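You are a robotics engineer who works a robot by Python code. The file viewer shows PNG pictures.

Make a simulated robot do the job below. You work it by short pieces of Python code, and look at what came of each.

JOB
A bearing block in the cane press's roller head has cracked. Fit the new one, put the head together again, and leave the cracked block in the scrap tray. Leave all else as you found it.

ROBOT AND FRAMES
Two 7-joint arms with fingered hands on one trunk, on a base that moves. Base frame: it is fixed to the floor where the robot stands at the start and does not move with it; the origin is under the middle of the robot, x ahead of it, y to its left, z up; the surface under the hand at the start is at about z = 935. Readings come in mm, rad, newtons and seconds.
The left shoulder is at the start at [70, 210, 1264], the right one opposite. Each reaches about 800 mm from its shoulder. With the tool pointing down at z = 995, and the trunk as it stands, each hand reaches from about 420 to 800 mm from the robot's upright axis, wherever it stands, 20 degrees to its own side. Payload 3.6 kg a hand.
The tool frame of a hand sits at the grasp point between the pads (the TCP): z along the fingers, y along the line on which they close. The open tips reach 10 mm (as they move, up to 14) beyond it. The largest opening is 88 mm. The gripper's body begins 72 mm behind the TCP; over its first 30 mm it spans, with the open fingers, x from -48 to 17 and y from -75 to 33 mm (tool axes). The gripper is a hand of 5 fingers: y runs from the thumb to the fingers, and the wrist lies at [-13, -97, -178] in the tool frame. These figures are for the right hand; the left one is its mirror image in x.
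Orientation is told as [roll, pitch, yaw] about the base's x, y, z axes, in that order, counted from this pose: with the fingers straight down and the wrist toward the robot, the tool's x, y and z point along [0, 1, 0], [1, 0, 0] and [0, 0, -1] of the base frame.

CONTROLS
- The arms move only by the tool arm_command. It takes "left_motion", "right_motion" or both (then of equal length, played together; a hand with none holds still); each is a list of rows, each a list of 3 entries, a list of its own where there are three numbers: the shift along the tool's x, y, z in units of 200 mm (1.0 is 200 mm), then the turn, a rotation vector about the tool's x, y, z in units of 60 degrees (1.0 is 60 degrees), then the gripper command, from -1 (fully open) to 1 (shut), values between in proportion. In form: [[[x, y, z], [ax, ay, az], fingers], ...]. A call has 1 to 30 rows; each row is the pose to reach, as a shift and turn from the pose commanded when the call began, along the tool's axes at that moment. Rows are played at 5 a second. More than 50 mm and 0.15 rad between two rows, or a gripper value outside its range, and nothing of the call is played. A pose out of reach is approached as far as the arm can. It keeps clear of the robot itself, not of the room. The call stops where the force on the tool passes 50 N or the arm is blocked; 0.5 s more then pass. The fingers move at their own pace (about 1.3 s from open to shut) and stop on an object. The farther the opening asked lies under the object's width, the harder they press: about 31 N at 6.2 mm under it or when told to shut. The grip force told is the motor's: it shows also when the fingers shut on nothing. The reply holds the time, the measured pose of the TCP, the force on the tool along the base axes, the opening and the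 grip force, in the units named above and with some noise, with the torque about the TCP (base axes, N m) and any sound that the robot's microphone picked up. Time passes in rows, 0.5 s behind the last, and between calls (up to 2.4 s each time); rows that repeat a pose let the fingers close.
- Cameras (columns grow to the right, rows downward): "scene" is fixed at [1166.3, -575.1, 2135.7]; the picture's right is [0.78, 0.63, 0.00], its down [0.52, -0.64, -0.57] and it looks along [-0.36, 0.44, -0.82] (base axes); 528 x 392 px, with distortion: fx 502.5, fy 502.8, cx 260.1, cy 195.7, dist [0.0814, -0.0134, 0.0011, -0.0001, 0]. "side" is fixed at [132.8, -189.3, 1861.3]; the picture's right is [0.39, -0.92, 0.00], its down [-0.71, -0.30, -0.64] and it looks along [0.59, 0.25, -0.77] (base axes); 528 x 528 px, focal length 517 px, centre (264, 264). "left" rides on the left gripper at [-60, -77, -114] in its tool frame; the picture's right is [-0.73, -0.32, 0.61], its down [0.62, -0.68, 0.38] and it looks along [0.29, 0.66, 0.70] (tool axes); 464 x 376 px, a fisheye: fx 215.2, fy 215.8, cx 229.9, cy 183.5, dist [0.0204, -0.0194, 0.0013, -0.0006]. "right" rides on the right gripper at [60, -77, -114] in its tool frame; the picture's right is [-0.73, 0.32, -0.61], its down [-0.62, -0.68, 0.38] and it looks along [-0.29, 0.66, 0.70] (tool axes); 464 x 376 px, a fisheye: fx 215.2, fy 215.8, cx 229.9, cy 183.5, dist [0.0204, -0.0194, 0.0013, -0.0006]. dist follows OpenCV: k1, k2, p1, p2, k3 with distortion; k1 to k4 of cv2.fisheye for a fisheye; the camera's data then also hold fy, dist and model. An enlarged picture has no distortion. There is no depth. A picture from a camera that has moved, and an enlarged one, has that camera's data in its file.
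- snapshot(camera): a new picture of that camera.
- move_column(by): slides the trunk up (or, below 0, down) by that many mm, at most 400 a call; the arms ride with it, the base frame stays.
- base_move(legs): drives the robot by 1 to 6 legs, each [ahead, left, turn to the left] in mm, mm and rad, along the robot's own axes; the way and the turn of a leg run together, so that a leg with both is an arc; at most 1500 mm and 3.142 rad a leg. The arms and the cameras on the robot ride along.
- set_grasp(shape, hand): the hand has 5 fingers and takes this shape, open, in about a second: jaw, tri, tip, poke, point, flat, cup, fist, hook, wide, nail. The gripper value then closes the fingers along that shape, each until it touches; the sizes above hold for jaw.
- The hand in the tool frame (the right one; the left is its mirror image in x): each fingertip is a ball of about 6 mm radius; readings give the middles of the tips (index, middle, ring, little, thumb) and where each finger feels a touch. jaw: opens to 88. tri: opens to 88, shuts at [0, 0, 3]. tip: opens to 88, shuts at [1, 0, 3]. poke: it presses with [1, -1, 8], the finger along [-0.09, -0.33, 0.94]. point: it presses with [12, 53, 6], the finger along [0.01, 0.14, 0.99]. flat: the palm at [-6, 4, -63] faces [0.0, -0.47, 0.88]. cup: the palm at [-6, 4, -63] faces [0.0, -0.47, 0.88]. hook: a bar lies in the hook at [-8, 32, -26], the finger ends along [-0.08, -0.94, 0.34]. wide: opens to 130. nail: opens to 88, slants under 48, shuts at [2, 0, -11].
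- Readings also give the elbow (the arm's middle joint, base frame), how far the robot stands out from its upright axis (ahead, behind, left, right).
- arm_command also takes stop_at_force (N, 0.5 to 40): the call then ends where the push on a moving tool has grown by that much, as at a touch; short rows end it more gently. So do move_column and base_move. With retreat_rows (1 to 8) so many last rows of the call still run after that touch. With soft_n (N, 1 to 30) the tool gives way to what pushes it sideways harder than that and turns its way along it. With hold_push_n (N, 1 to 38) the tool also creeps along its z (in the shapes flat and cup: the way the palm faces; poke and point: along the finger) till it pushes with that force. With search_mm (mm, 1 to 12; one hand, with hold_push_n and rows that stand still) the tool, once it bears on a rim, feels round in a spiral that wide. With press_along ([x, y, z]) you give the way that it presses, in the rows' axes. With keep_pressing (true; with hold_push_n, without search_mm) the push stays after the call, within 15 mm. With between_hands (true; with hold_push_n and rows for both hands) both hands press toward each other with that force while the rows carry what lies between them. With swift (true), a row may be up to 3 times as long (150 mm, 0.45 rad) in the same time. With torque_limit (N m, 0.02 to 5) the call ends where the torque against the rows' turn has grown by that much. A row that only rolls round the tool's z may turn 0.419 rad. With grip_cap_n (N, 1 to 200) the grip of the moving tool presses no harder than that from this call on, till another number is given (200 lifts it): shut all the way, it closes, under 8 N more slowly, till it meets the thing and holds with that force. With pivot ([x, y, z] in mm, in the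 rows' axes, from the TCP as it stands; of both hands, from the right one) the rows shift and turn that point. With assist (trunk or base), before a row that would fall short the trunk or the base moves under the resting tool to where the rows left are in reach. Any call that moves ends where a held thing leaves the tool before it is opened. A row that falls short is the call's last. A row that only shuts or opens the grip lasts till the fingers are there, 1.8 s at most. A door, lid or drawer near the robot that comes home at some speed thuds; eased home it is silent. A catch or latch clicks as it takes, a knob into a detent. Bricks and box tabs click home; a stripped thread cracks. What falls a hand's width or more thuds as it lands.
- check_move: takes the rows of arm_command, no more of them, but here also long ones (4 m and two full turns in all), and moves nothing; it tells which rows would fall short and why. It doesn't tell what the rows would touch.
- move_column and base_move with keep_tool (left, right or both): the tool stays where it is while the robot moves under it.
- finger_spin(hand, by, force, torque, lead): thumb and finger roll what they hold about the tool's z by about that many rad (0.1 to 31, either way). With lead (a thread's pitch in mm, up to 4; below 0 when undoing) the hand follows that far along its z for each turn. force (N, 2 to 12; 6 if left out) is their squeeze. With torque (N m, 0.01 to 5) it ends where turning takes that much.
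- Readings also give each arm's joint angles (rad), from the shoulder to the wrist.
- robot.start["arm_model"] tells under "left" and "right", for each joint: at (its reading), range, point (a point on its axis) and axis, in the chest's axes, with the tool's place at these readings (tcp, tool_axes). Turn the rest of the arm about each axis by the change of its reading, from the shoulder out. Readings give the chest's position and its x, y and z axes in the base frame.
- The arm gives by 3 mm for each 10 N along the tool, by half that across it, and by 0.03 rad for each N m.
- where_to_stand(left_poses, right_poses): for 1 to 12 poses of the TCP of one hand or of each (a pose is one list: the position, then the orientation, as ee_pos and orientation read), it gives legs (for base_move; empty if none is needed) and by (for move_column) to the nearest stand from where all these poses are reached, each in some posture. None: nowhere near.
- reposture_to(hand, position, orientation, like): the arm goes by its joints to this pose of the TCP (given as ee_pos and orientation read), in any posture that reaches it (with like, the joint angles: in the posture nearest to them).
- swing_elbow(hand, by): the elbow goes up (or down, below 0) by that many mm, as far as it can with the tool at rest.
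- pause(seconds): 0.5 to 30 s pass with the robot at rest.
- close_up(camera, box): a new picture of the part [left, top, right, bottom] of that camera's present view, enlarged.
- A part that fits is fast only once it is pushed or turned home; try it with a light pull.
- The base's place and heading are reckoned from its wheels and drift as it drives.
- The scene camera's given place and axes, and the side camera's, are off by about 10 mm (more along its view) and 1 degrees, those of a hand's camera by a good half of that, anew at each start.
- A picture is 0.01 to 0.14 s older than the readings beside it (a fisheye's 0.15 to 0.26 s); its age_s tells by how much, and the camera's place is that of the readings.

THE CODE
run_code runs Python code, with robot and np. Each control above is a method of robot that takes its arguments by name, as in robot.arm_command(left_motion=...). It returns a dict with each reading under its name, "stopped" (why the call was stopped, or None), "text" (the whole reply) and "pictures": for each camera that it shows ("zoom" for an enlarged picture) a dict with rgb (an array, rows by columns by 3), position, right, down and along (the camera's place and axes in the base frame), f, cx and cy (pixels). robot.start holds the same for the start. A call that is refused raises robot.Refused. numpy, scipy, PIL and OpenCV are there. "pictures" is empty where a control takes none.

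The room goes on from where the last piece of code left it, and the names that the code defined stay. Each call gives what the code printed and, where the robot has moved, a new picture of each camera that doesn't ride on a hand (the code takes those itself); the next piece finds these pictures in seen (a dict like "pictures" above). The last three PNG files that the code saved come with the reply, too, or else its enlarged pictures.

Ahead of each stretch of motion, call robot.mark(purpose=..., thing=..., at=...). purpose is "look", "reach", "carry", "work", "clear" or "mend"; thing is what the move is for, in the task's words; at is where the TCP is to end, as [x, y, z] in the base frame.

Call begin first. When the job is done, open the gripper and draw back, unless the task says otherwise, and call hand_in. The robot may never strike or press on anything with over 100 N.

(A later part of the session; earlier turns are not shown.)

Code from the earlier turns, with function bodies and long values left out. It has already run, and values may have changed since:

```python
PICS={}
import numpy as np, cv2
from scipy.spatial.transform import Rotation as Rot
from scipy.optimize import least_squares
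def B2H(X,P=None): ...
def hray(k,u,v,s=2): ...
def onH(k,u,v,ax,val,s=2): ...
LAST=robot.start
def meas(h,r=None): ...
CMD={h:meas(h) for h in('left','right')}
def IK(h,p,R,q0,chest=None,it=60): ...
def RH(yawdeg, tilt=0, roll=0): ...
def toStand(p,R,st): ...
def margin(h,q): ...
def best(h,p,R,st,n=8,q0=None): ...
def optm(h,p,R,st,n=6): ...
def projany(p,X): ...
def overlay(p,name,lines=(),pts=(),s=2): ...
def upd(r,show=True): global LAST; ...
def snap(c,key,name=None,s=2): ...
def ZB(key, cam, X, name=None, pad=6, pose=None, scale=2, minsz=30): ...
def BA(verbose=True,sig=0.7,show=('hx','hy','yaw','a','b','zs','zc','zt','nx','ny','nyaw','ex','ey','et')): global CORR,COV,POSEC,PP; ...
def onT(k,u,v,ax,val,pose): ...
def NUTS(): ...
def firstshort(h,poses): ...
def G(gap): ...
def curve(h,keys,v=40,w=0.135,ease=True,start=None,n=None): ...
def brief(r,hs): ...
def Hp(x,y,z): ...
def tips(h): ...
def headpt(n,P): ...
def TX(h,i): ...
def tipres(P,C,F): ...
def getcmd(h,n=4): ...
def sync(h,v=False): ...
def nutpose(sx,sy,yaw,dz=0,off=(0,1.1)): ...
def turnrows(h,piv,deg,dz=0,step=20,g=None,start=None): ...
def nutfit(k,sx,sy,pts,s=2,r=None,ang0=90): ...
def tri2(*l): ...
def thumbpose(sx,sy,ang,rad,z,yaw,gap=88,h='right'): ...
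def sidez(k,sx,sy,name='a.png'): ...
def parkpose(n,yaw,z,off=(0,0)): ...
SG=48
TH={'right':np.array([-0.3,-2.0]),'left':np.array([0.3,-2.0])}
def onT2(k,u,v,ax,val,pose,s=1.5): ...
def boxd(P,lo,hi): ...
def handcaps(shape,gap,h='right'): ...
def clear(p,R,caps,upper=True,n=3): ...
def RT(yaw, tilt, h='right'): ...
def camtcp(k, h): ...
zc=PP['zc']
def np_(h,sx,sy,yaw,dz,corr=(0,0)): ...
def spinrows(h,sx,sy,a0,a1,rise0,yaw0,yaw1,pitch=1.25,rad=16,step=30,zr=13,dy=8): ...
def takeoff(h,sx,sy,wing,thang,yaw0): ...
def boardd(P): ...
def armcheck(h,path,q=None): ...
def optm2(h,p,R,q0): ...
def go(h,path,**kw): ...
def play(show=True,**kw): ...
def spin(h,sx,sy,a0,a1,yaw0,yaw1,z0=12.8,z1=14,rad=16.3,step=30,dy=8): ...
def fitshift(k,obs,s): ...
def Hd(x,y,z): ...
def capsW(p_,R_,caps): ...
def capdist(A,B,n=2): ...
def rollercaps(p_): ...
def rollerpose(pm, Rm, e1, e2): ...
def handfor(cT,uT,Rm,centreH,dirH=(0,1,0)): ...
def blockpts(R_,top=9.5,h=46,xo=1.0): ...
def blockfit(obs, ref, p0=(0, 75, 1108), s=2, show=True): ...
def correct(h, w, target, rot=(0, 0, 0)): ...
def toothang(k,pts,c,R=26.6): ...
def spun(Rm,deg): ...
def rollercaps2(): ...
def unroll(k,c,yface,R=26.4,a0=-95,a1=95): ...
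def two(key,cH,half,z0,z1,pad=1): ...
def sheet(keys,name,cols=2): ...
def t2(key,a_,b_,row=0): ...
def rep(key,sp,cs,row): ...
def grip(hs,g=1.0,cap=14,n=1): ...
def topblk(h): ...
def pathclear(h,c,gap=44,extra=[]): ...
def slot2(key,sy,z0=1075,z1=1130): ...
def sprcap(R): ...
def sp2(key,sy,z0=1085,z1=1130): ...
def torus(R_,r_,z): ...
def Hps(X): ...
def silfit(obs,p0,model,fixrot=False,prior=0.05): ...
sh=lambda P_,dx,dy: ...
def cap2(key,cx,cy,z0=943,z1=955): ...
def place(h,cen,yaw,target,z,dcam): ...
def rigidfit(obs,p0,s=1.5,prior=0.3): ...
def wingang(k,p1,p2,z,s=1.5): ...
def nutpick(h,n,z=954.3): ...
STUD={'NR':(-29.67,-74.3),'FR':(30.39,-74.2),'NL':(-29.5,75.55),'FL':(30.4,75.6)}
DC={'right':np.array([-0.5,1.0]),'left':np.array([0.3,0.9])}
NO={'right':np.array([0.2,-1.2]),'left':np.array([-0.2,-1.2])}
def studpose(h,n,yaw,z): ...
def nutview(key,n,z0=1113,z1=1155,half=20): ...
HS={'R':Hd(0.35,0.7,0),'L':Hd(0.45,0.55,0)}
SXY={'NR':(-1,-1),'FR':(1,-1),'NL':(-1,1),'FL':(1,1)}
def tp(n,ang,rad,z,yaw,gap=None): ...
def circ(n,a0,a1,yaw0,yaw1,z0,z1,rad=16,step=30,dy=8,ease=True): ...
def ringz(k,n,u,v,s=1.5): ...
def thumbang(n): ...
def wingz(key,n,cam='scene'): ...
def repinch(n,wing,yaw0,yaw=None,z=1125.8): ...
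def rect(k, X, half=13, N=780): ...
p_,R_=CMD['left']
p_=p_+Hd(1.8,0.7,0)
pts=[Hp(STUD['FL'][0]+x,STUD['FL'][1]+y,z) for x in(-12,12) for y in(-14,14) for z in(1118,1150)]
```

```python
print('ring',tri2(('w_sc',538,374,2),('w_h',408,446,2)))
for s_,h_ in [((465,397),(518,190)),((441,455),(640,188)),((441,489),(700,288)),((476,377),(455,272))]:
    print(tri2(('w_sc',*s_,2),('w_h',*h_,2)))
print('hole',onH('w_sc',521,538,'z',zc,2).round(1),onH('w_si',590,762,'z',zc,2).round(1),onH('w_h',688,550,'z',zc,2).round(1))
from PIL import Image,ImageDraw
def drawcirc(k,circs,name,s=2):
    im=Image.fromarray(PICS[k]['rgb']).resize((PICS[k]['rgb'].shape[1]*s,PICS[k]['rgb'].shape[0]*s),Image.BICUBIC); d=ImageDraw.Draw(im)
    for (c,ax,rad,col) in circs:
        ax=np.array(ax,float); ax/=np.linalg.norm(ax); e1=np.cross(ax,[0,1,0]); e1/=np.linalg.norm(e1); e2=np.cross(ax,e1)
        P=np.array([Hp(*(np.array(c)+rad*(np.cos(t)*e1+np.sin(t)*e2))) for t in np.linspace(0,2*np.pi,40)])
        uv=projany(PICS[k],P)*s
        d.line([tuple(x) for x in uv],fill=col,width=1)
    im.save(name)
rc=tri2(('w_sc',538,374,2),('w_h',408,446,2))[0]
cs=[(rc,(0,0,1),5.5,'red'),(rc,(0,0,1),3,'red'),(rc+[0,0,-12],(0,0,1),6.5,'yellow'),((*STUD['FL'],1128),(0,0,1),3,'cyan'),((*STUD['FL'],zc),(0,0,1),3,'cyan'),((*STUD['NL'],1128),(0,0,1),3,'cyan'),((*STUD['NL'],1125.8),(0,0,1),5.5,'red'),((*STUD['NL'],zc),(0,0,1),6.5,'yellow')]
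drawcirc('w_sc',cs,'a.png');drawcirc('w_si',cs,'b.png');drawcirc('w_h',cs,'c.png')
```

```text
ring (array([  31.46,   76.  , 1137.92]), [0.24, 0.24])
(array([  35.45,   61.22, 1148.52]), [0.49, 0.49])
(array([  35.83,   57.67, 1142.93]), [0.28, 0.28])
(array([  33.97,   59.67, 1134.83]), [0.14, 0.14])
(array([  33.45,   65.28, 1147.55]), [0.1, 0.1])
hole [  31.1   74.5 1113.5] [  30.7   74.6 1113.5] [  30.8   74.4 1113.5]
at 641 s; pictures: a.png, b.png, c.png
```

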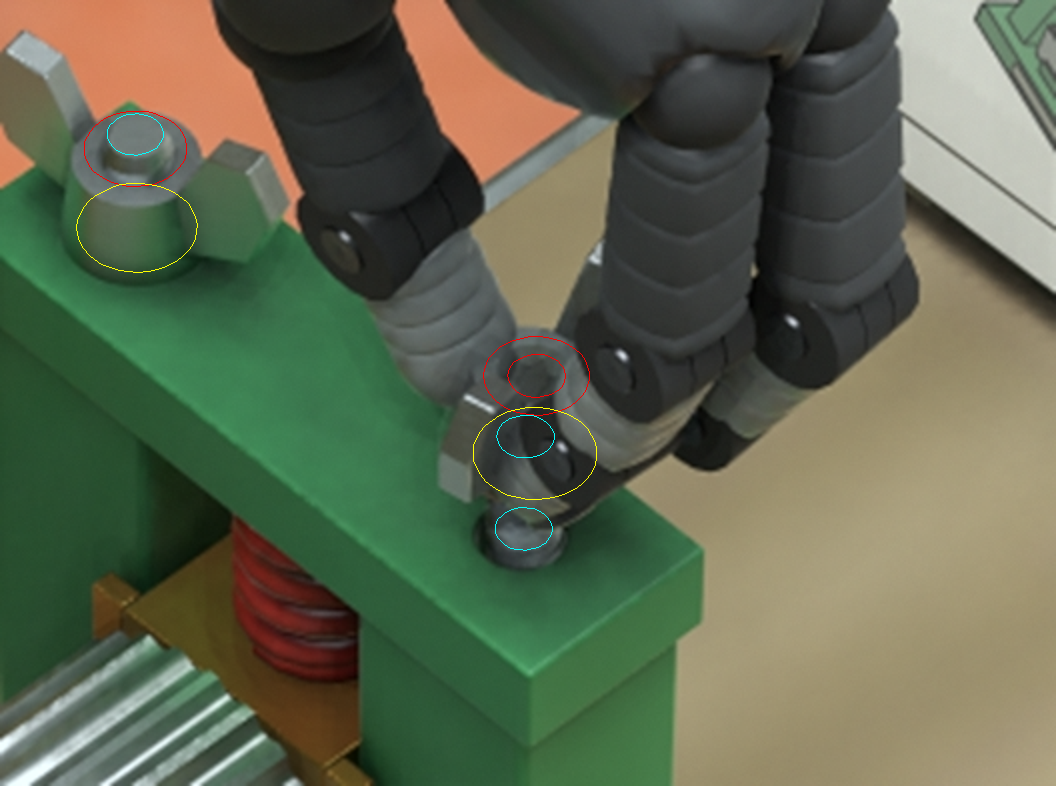

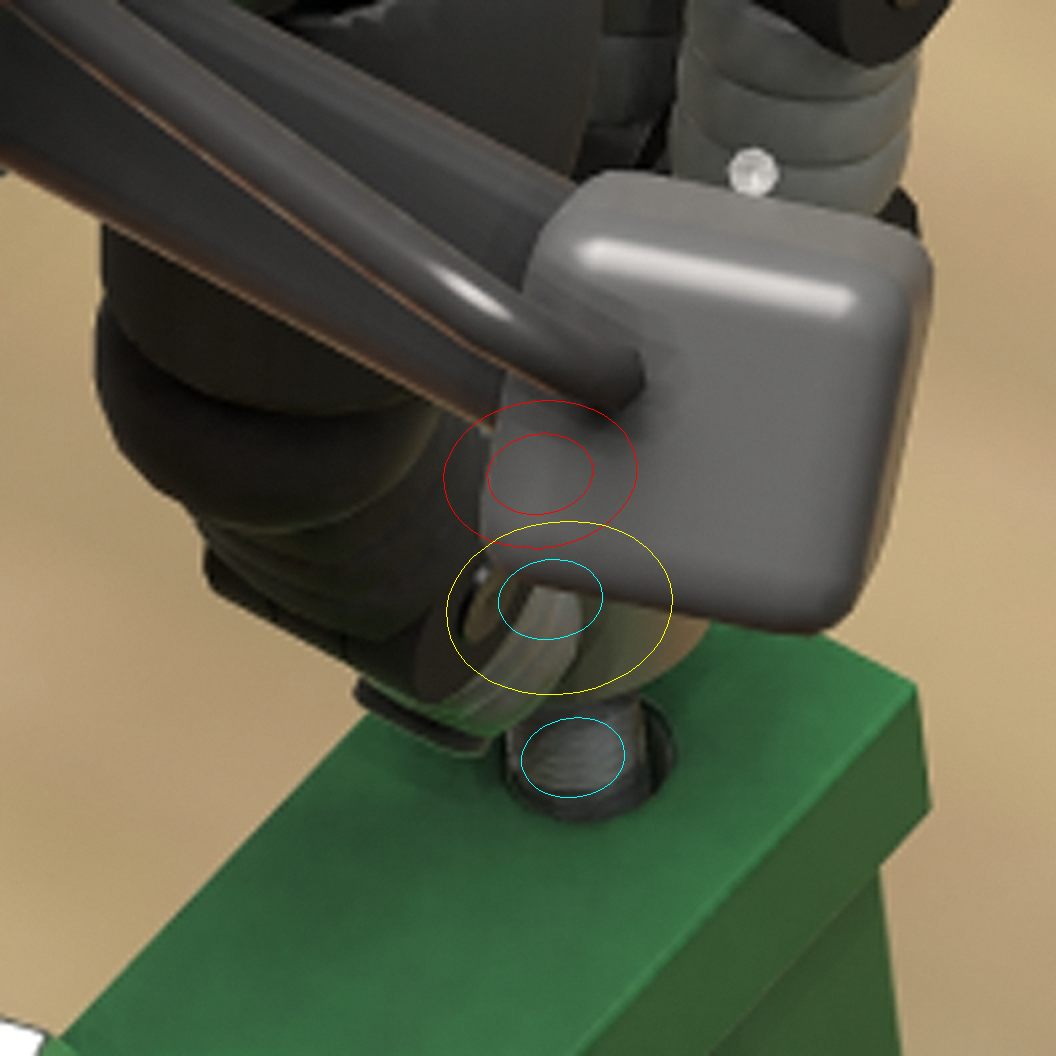

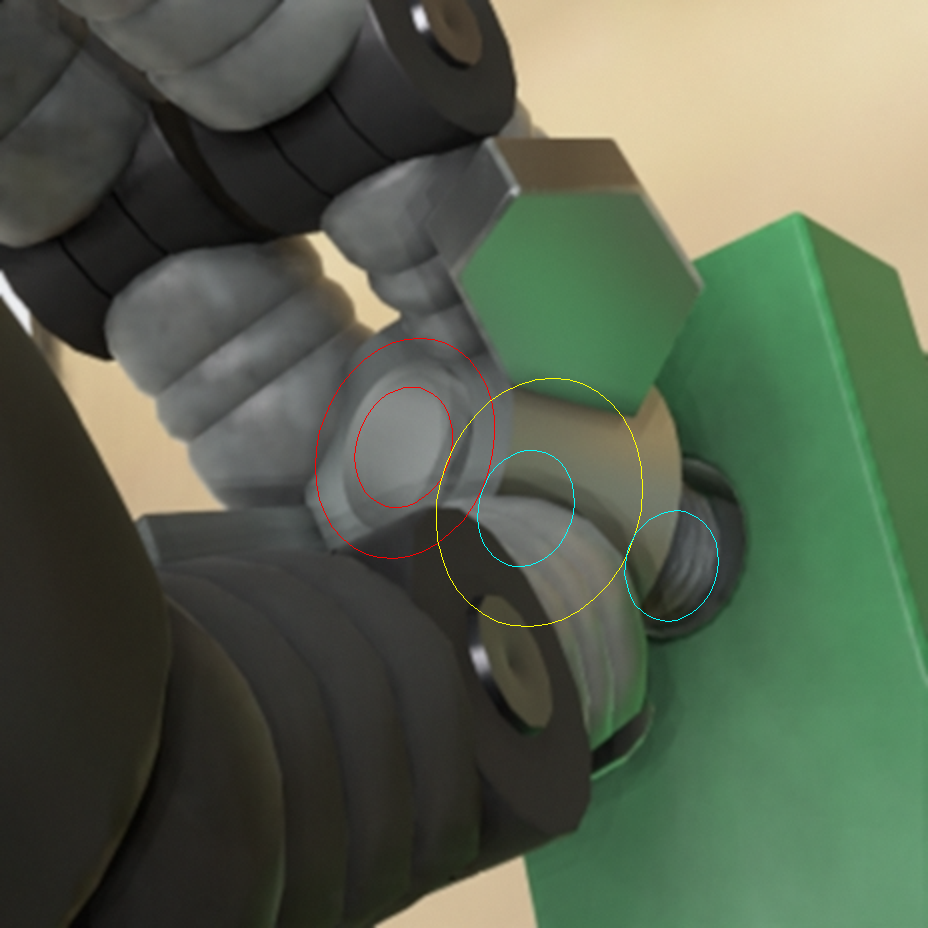

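```python
p_,R_=CMD['left']
robot.mark(purpose='carry',thing='wing nut',at=[float(v) for v in p_+Hd(-1,-0.5,-8.5)])
rows=[(p_+Hd(-0.7,-0.4,-0.2),R_,1.0)]+[(p_+Hd(-1.0,-0.5,z),R_,1.0) for z in(-1.0,-2.2,-3.6,-5,-6.4,-7.8,-9,-10.2,-11.2)]
r=play(left=rows,stop_at_force=3)
sync('left',True)
for c in ('scene','side'): snap(c,c)
ZB('w_sc','scene',pts,'a.png',pad=0,scale=2)
ZB('w_si','side',pts,'b.png',pad=0,scale=2)
ZB('w_h','left',pts,'c.png',pad=0,scale=2)
print(LAST['left_fingertips'])
```

```text
t642.0 left H=[  31.4   75.4 1139.3] cmdH=[  29.7   74.7 1139.6] rpyH=[-0.1 -0.2 12. ] F_H=[1.5 2.1 2.1] T_H=[-0.01 -0.03 -0.01] gap=6.2 gf=9.9 stopped=stopped in row 4 (left hand): the force on the tool changed by as much as was asked; the commanded pose now lies on the row's line, as far along as the tool got
   > left_touch: [[-5.6, 4.4, 2.4], [3.1, 5.7, 8.8], -, -, [-0.5, -8.1, 1.5]]
   > left joints allow a turn about the tool's z of: [2.967, -1.745]
   > stopped in row 4 (left hand): the force on the tool changed by as much as was asked; the commanded pose now lies on the row's line, as far along as the tool got
sync left cmd-est [  29.7   74.7 1139.6] mine [  29.7   74.7 1139.6] meas [  31.4   75.4 1139.3]
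[[-7.4, 8.3, 3.7], [6.3, 7.4, 3.3], [20.1, -2.7, -54.7], [30.8, -4.6, -59.8], [-1.0, -10.4, 1.2]]
at 642 s; pictures: scene, side, a.png, b.png, c.png
```

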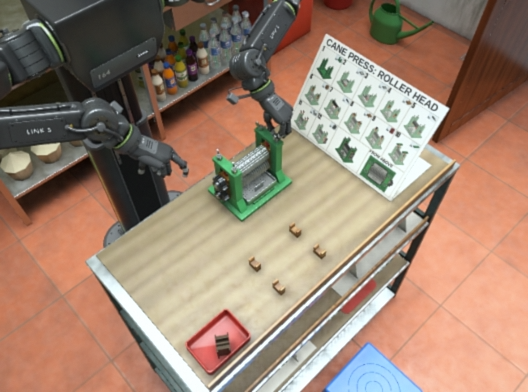

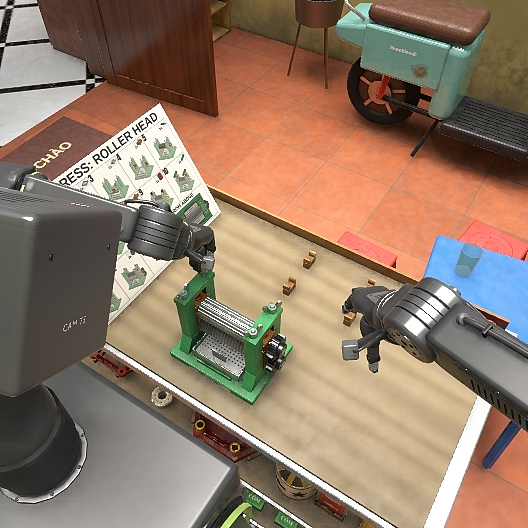

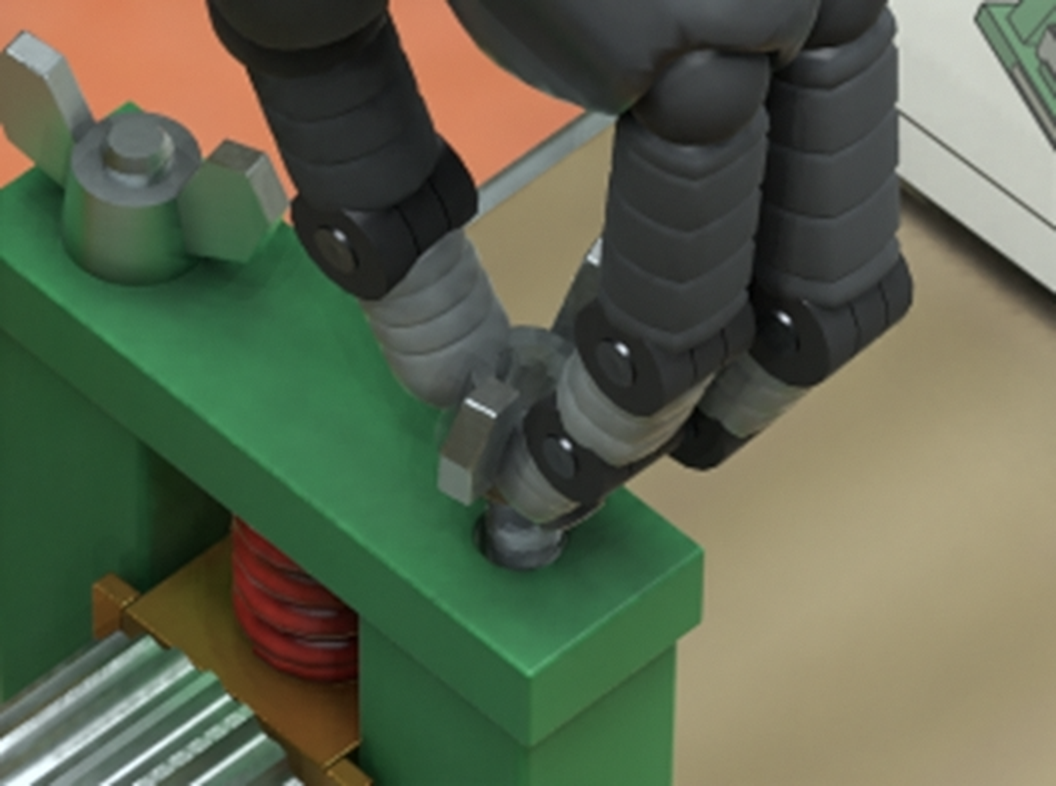

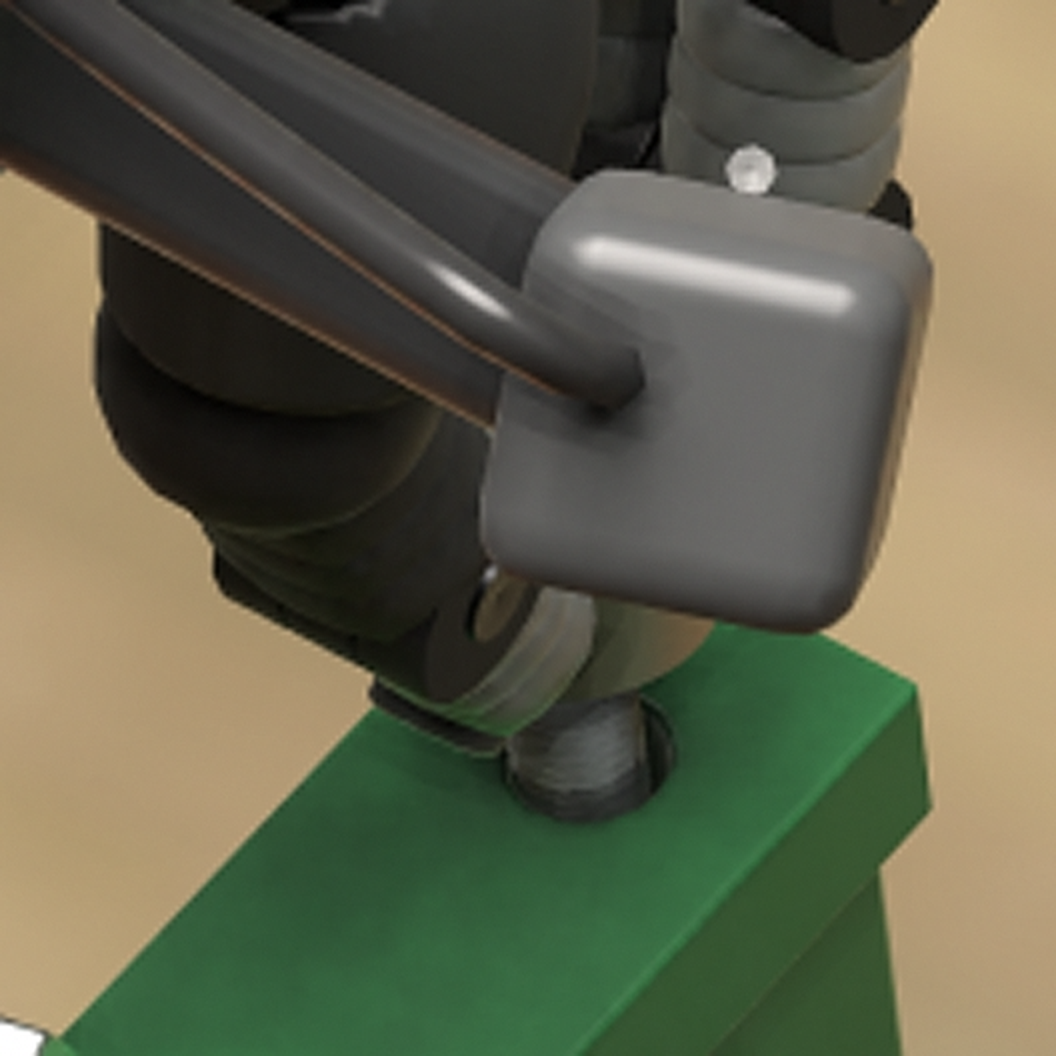

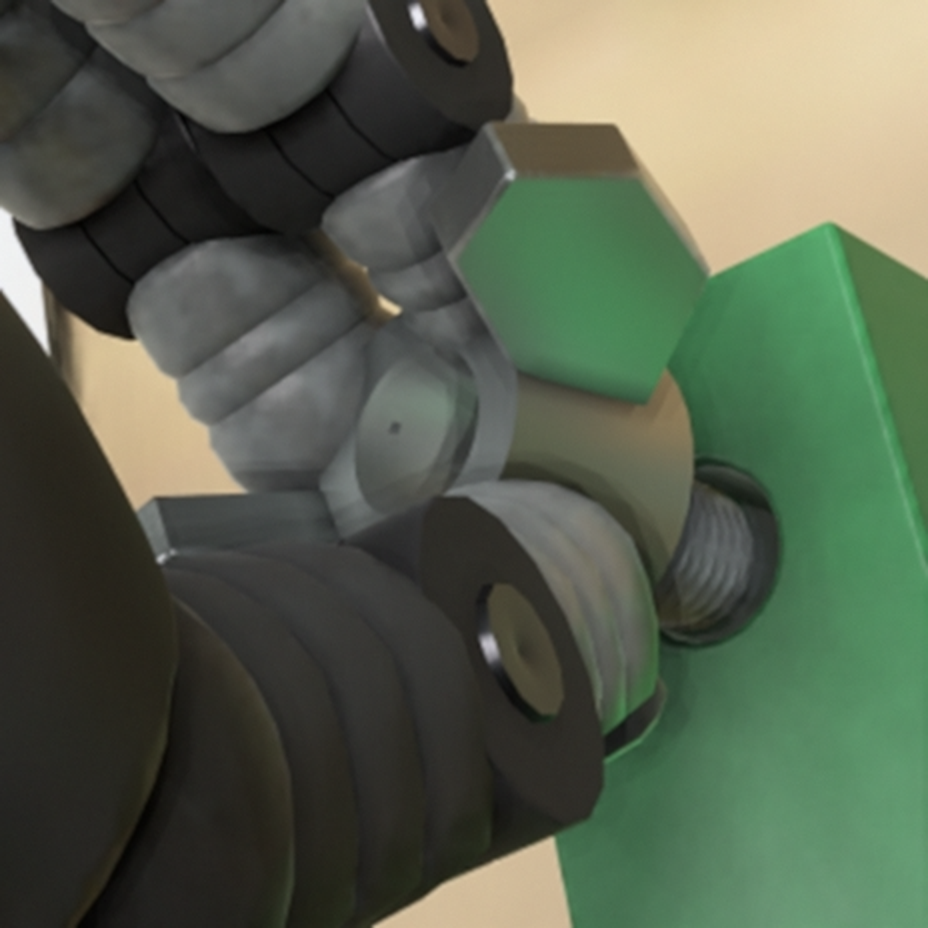

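```python
print('hole',onH('w_sc',521,538,'z',zc,2).round(1),onH('w_si',590,762,'z',zc,2).round(1),onH('w_h',718,553,'z',zc,2).round(1))
print('cap corner',onH('w_sc',702,549,'z',zc,2).round(1),onH('w_si',916,686,'z',zc,2).round(1),onH('w_sc',532,672,'z',zc,2).round(1),onH('w_h',831,224,'z',zc,2).round(1))
V={}
for nm,s_,h_ in [('ring',(532,374),(418,433)),('A',(478,380),(455,260)),('B',(466,401),(512,176)),('B2',(497,412),(492,124)),('C',(440,458),(640,176)),('C2',(470,468),(613,124)),('D',(441,491),(710,272))]:
    V[nm],e=tri2(('w_sc',*s_,2),('w_h',*h_,2)); print(nm,V[nm],e)
P=np.array([V[k] for k in 'ABCD']); u,s,vt=np.linalg.svd(P-P.mean(0)); print(vt[-1],s)
print('thick',V['B2']-V['B'],V['C2']-V['C'])
# enlarged scene picture of both nuts
ZB('w_n','scene',[Hp(30+x,75+y,z) for x in(-6,6) for y in(-18,18) for z in(1125,1150)],'a.png',pad=0,scale=2,minsz=12)
ZB('w_m','scene',[Hp(-29.5+x,75+y,z) for x in(-16,16) for y in(-16,16) for z in(1113,1135)],'b.png',pad=0,scale=2,minsz=12)
```

```text
hole [  31.1   74.5 1113.5] [  30.7   74.6 1113.5] [  30.1   72.9 1113.5]
cap corner [  45.4   87.2 1113.5] [  45.6   62.  1113.5] [  45.4   62.3 1113.5] [  45.1   61.  1113.5]
ring [  31.54   75.08 1138.73] [0.2, 0.2]
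A [  33.97   65.19 1147.74] [0.24, 0.24]
B [  36.06   61.1  1148.86] [0.15, 0.15]
B2 [  39.32   62.05 1148.65] [0.52, 0.52]
C [  36.23   57.37 1143.28] [0.04, 0.04]
C2 [  39.46   58.31 1143.34] [0.29, 0.29]
D [  34.45   59.13 1135.23] [0.22, 0.22]
[-0.92 -0.36  0.15] [11.31  4.97  0.26]
thick [ 3.26  0.95 -0.21] [3.23 0.94 0.07]
at 642 s; pictures: a.png, b.png
```

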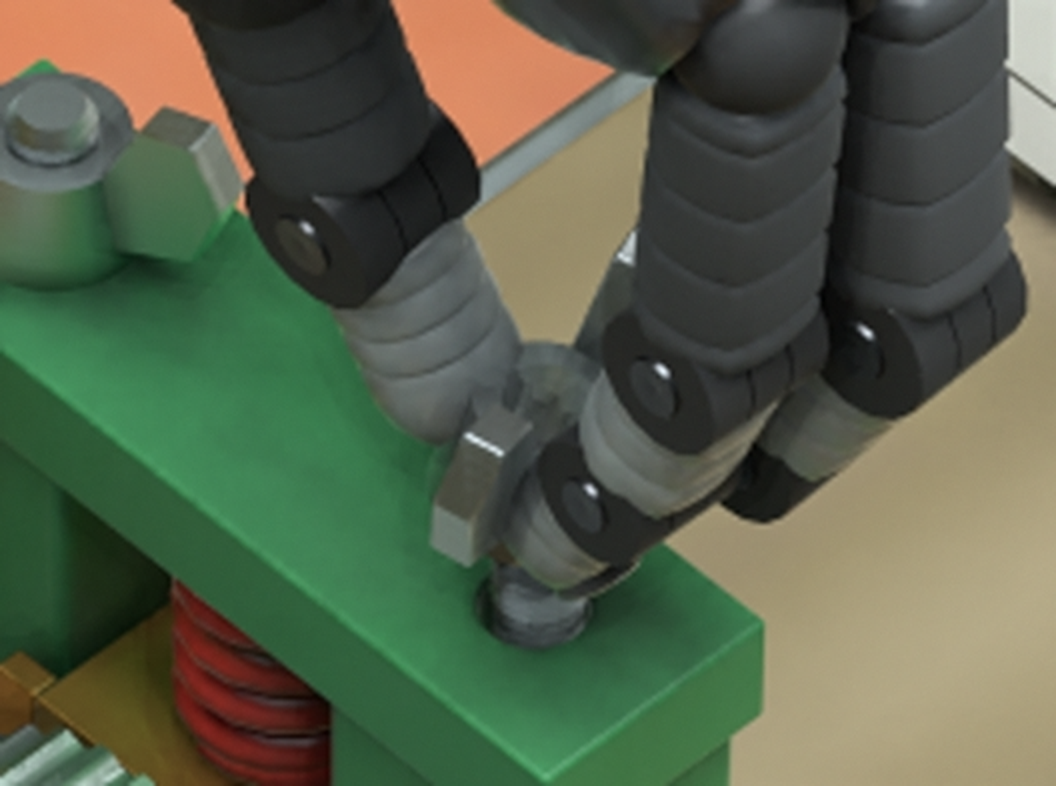

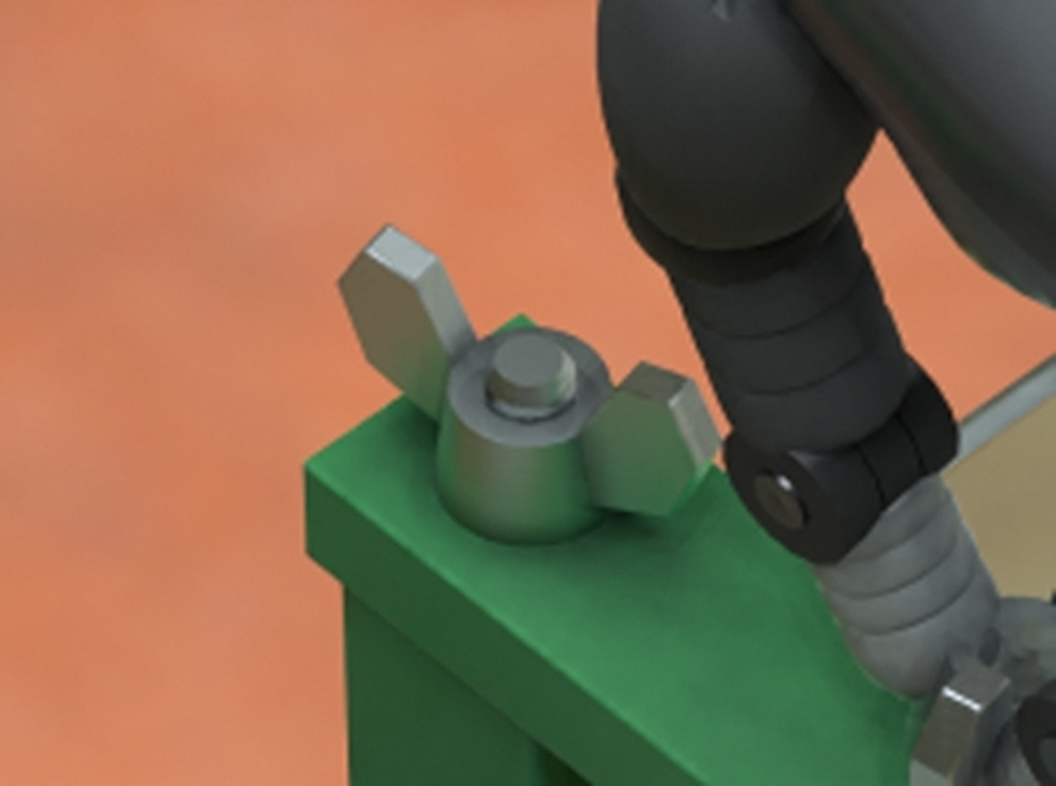

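```python
axy=onH('w_m',532,361,'z',1128,2)[:2]; print('axis',axy)
def zon(u,v):
    c,d=hray('w_m',u,v,2); t=((axy-c[:2])@d[:2])/(d[:2]@d[:2]); return (c+d*t)
ringN=zon(528,386); print('ring',ringN)
mid=zon((366+390+668+692)/4,(255+226+406+377)/4); print('B mid',mid)
print(wingang('w_m',(378,240),(680,391),mid[2],2))
midC=zon((339+2*0+700)/2+11,(283+465)/2-14); print('C mid',midC, wingang('w_m',(350,269),(711,451),midC[2],2))
Bm=(V['B']+V['B2'])/2-V['ring']; Cm=(V['C']+V['C2'])/2-V['ring']; print(Bm,Cm)
```

```text
axis [-28.82  75.35]
ring [ -29.07   75.07 1124.94]
B mid [ -28.94   75.22 1133.5 ]
(-167.9, array([ -29. ,   75.2, 1133.5]), 15.6)
C mid [ -28.9    75.26 1128.13] (-168.0, array([ -29. ,   75.2, 1128.1]), 18.8)
[  6.15 -13.51  10.03] [  6.31 -17.24   4.58]
at 642 s; pictures: none, as the robot has not moved
```

```python
nax=np.array([0.111,0.131,1.]); nax/=np.linalg.norm(nax)
nb=Hd(*nax); axr=np.cross(nb,[0,0,1.]); ang=np.arcsin(np.linalg.norm(axr)); axr/=np.linalg.norm(axr); print(np.degrees(ang))
p_,R_=CMD['left']
footrel=Hd(30.2-31.7,74.1-76.2,1127.2-1139.3)   # foot from the TCP
rows=[]
for t,s_ in ((0.15,0.6),(0.5,1),(0.85,1),(1,1)):
    Rr=Rot.from_rotvec(axr*ang*0.93*t).as_matrix()
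    rows.append((p_+footrel-Rr@footrel+Hd(0.5,1.3,1.8)*s_,Rr@R_,1.0))
print([B2H(x[0]).round(1) for x in rows], firstshort('left',rows))
robot.mark(purpose='mend',thing='wing nut',at=[float(v) for v in rows[-1][0]])
r=play(left=rows)
for c in ('scene','side'): snap(c,c)
ZB('w_sc','scene',pts,'a.png',pad=0,scale=2)
ZB('w_si','side',pts,'b.png',pad=0,scale=2)
ZB('w_h','left',pts,'c.png',pad=0,scale=2)
print(LAST['left_fingertips'])
```

```text
9.742865494006619
[array([  29.8,   75.2, 1140.7]), array([  29.6,   75.3, 1141.5]), array([  29.2,   74.7, 1141.6]), array([  29. ,   74.5, 1141.6])] (None, 'ok')
t643.4 left H=[  29.4   74.1 1141.6] cmdH=[  29.    74.5 1141.6] rpyH=[ 5.6 -7.3 11.5] F_H=[-1.2 -0.1 -0.4] T_H=[-0.01 -0.03  0.02] gap=3.5 gf=8.0 stopped=None
   > left_touch: [[-7.0, 5.5, 2.8], [4.2, 2.2, 7.9], -, -, [-1.7, -7.7, 3.2]]
   > left joints allow a turn about the tool's z of: [1.047, -1.396]
[[-6.7, 5.1, 3.3], [7.6, 4.2, 2.3], [20.1, -2.7, -54.7], [30.8, -4.6, -59.8], [-1.9, -10.3, 1.7]]
at 643 s; pictures: scene, side, a.png, b.png, c.png
```

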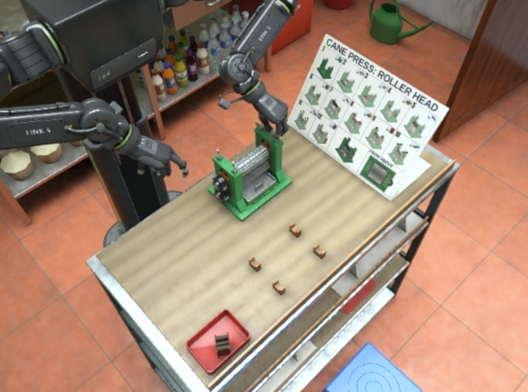

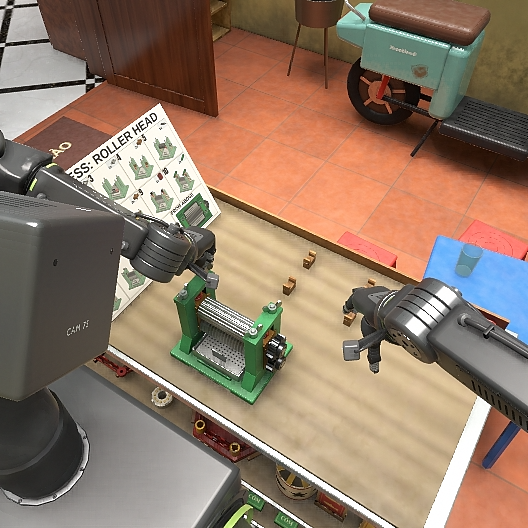

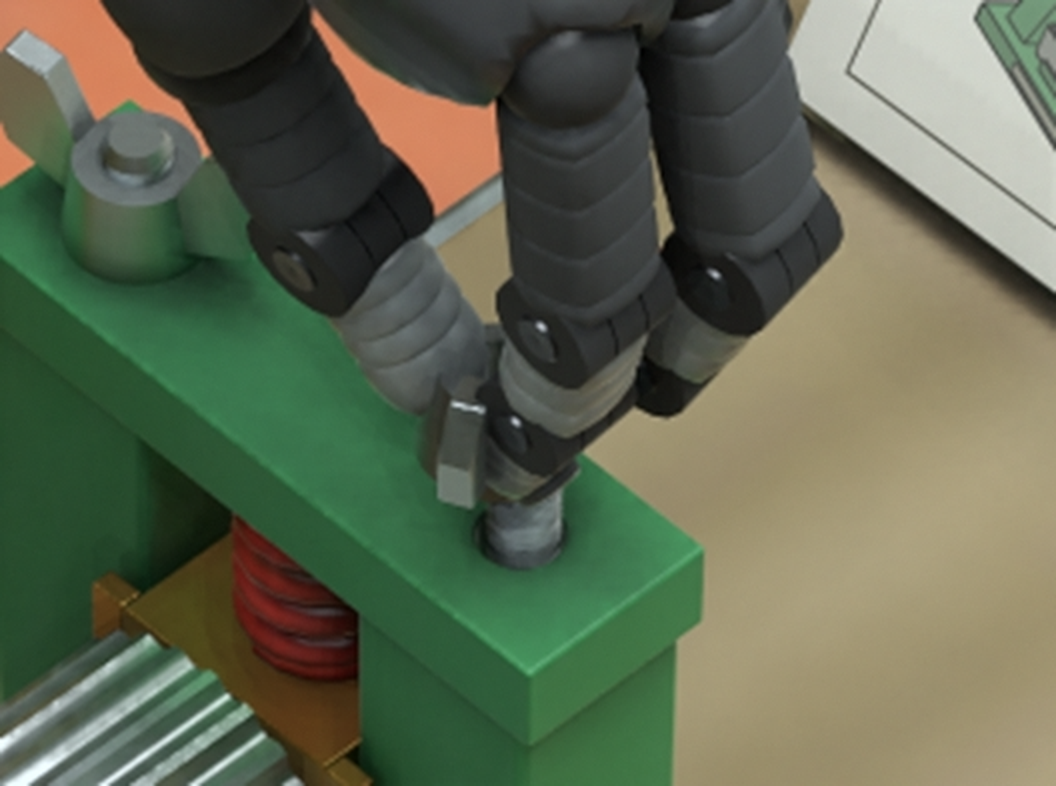

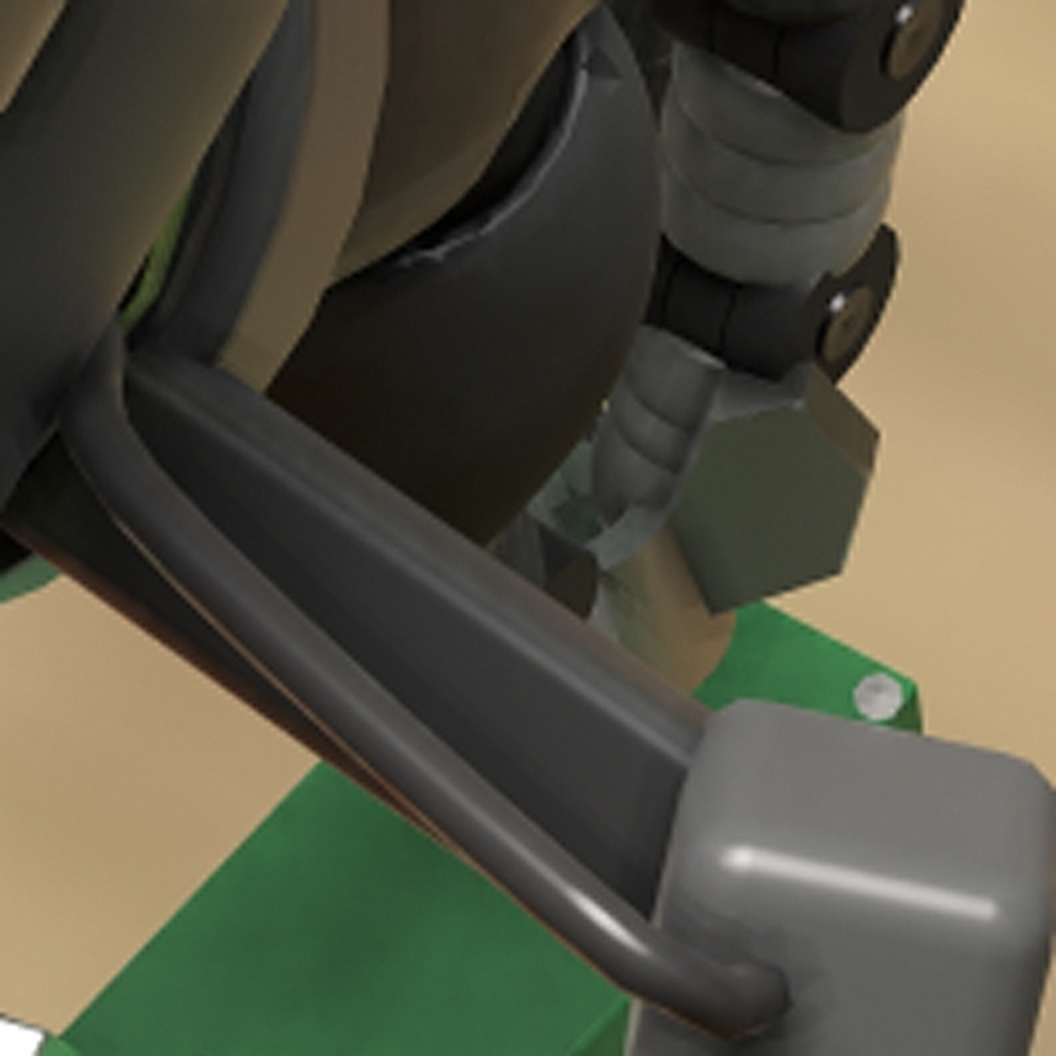

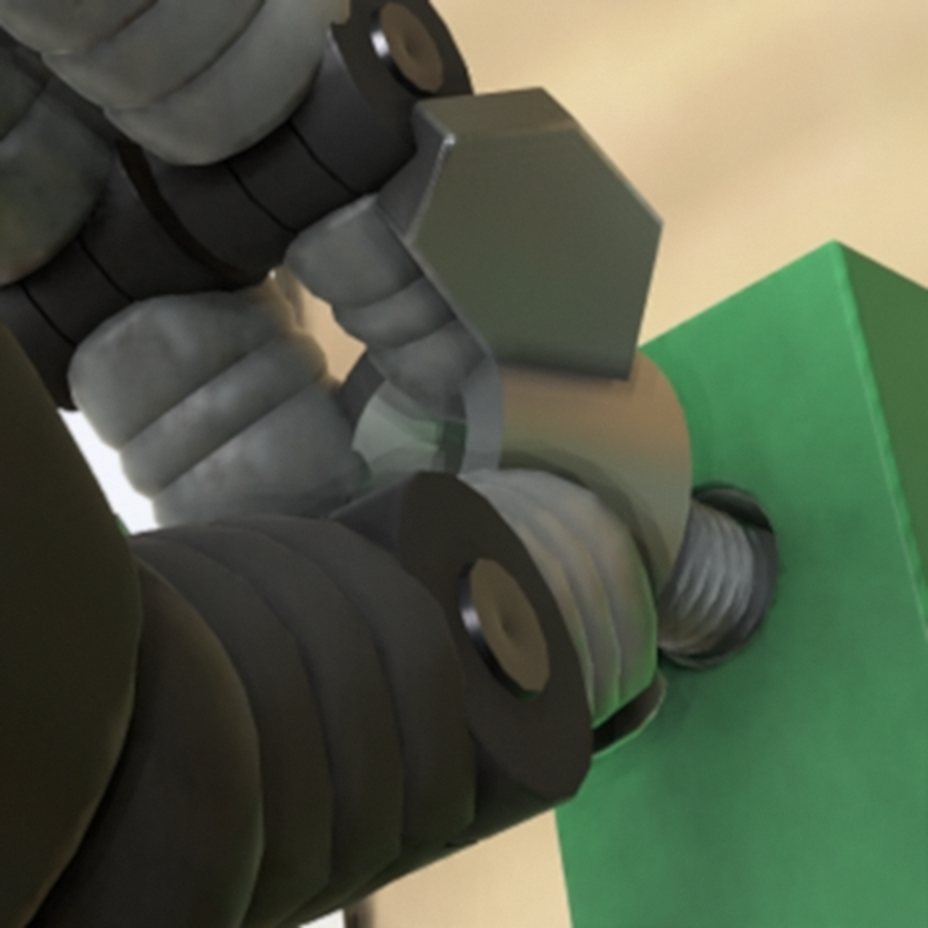

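```python
wd=np.array([np.cos(np.radians(12)),np.sin(np.radians(12)),0]); wn=np.array([wd[1],-wd[0],0]); c0=np.array([-29.0,75.2,1124.94])
def onface(u,v):
    c,d=hray('w_m',u,v,2); t=((c0+1.7*wn-c)@wn)/(d@wn); X=c+d*t-c0; return round(abs(X@wd),1),round(X[2],1)
for nm,l,r_ in [('A',(420,288),(628,390)),('B',(366,255),(668,406)),('C',(339,283),(700,465)),('D',(369,362),(666,515)),('E',(437,422),(595,508)),('F',(452,365),(582,435))]:
    print(nm,onface(*l),onface(*r_))
```

```text
A (10.1, 7.5) (11.5, 7.8)
B (15.7, 8.2) (15.6, 8.3)
C (18.6, 3.0) (18.8, 3.0)
D (15.7, -4.9) (15.3, -5.3)
E (8.6, -8.2) (7.9, -8.9)
F (6.9, -0.1) (6.6, -0.6)
at 643 s; pictures: none, as the robot has not moved
```

```python
NM={'A':(10.6,7.6),'B':(15.6,8.3),'C':(18.7,3.0),'D':(15.5,-5.1),'E':(8.0,-8.5),'F':(6.7,-0.4)}
def nutpt(nm):
    r_,z_=NM[nm[0]]; return np.array([r_,1.7 if len(nm)>1 else -1.7,z_])
def fitnut(obs,x0):
    # x: ring centre (head), wing yaw, lean x, lean y
    def RR(x): return Rot.from_rotvec([-x[5],x[4],0]).as_matrix()@Rot.from_euler('z',x[3]).as_matrix()
    def res(x):
        out=[]
        for k,d in obs.items():
            P=np.array([Hp(*(x[:3]+RR(x)@nutpt(nm))) for nm in d]); uv=projany(PICS[k],P)*2; e=uv-np.array(list(d.values()))
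            if k.endswith('_h'): e=(e-x[6:8])/20
            else: e=e/(9.5 if k.endswith('sc') else 17)
            out+=list(e.ravel())
        return out+list(x[6:8]/40)
    so=least_squares(res,list(x0)+[0,0]); x=so.x
    print('ring',x[:3].round(1),'wing',np.degrees(x[3]).round(1),'lean deg',np.degrees(x[4:6]).round(1),'foot',(x[:3]+RR(x)@[0,0,-11.5]).round(1),'rms',np.sqrt(np.mean(so.fun**2)).round(2),x[6:].round(0))
    return x,RR(x)
obs={'w_si':{'A':(715,418),'B':(803,402),'C':(868,472),'D':(840,573),'E':(714,612),'F':(667,520),'B2':(808,365),'C2':(878,432)},
 'w_h':{'A':(409,243),'B':(449,143),'B2':(415,102),'C':(575,122),'C2':(541,89),'D':(661,225),'E':(629,378),'F':(500,362)},
 'w_sc':{'B':(452,402),'B2':(484,407),'C':(440,466),'C2':(472,472),'D':(439,500),'D2':(472,507)}}
xf,Rf=fitnut(obs,[30,74,1140,-1.1,0,0])
print('hole h',onH('w_h',715,575,'z',zc,2).round(1),onH('w_h',836,241,'z',zc,2).round(1))
pm,Rm=meas('left'); print('ring in tool',(Rm.T@(Hp(*xf[:3])-Hd(0.3,0.9,0)-pm)).round(1))
```

```text
ring [  29.4   72.9 1140. ] wing -59.7 lean deg [0.9 6.3] foot [  29.2   71.6 1128.6] rms 0.23 [-0. -5.]
hole h [  30.4   74.5 1113.5] [  45.3   62.1 1113.5]
ring in tool [-2.2 -0.9  1.2]
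at 643 s; pictures: none, as the robot has not moved
```

```python
def setnut(xf,Rf,target,frac=1.0,n=4):
    pm,Rm=meas('left'); foot=xf[:3]+Rf@[0,0,-11.5]; fr=Hp(*foot)-Hd(0.3,0.9,0)-pm
    nb=Hd(*(Rf@[0,0,1.])); axr=np.cross(nb,[0,0,1.]); ang=np.arcsin(np.linalg.norm(axr)); axr/=np.linalg.norm(axr)
    p_,R_=CMD['left']; d=Hd(*(np.array(target)-foot)); out=[]
    for t in (0.2,0.55,0.9,1.0):
        Rr=Rot.from_rotvec(axr*ang*frac*t).as_matrix(); out.append((p_+fr-Rr@fr+d*t,Rr@R_,1.0))
    return out
rows=setnut(xf,Rf,(30.6,75.2,1128.9),0.85)
print([B2H(x[0]).round(1) for x in rows], firstshort('left',rows))
robot.mark(purpose='mend',thing='wing nut',at=[float(v) for v in rows[-1][0]])
r=play(left=rows)
def three():
    for c in ('scene','side'): snap(c,c)
    ZB('w_sc','scene',pts,'a.png',pad=0,scale=2); ZB('w_si','side',pts,'b.png',pad=0,scale=2); ZB('w_h','left',pts,'c.png',pad=0,scale=2)
    print(LAST['left_fingertips'])
three()
```

```text
[array([  29.2,   75. , 1141.7]), array([  29.6,   75.8, 1141.9]), array([  30.1,   76.6, 1142.1]), array([  30.2,   76.8, 1142.2])] (None, 'ok')
t644.7 left H=[  31.1   76.5 1141.6] cmdH=[  30.2   76.8 1142.2] rpyH=[10.5 -9.2 11.2] F_H=[-0.7 -0.3 -0.1] T_H=[-0.03 -0.    0.02] gap=2.1 gf=9.0 stopped=None
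   > left_touch: [[-6.6, 4.4, 2.8], [3.2, 3.1, 8.7], -, -, [0.6, -7.7, 2.9]]
   > left joints allow a turn about the tool's z of: [1.047, -0.873]
[[-6.3, 4.4, 2.4], [7.6, 4.2, 2.3], [20.1, -2.7, -54.7], [30.8, -4.6, -59.8], [0.9, -9.3, 1.7]]
at 645 s; pictures: scene, side, a.png, b.png, c.png
```

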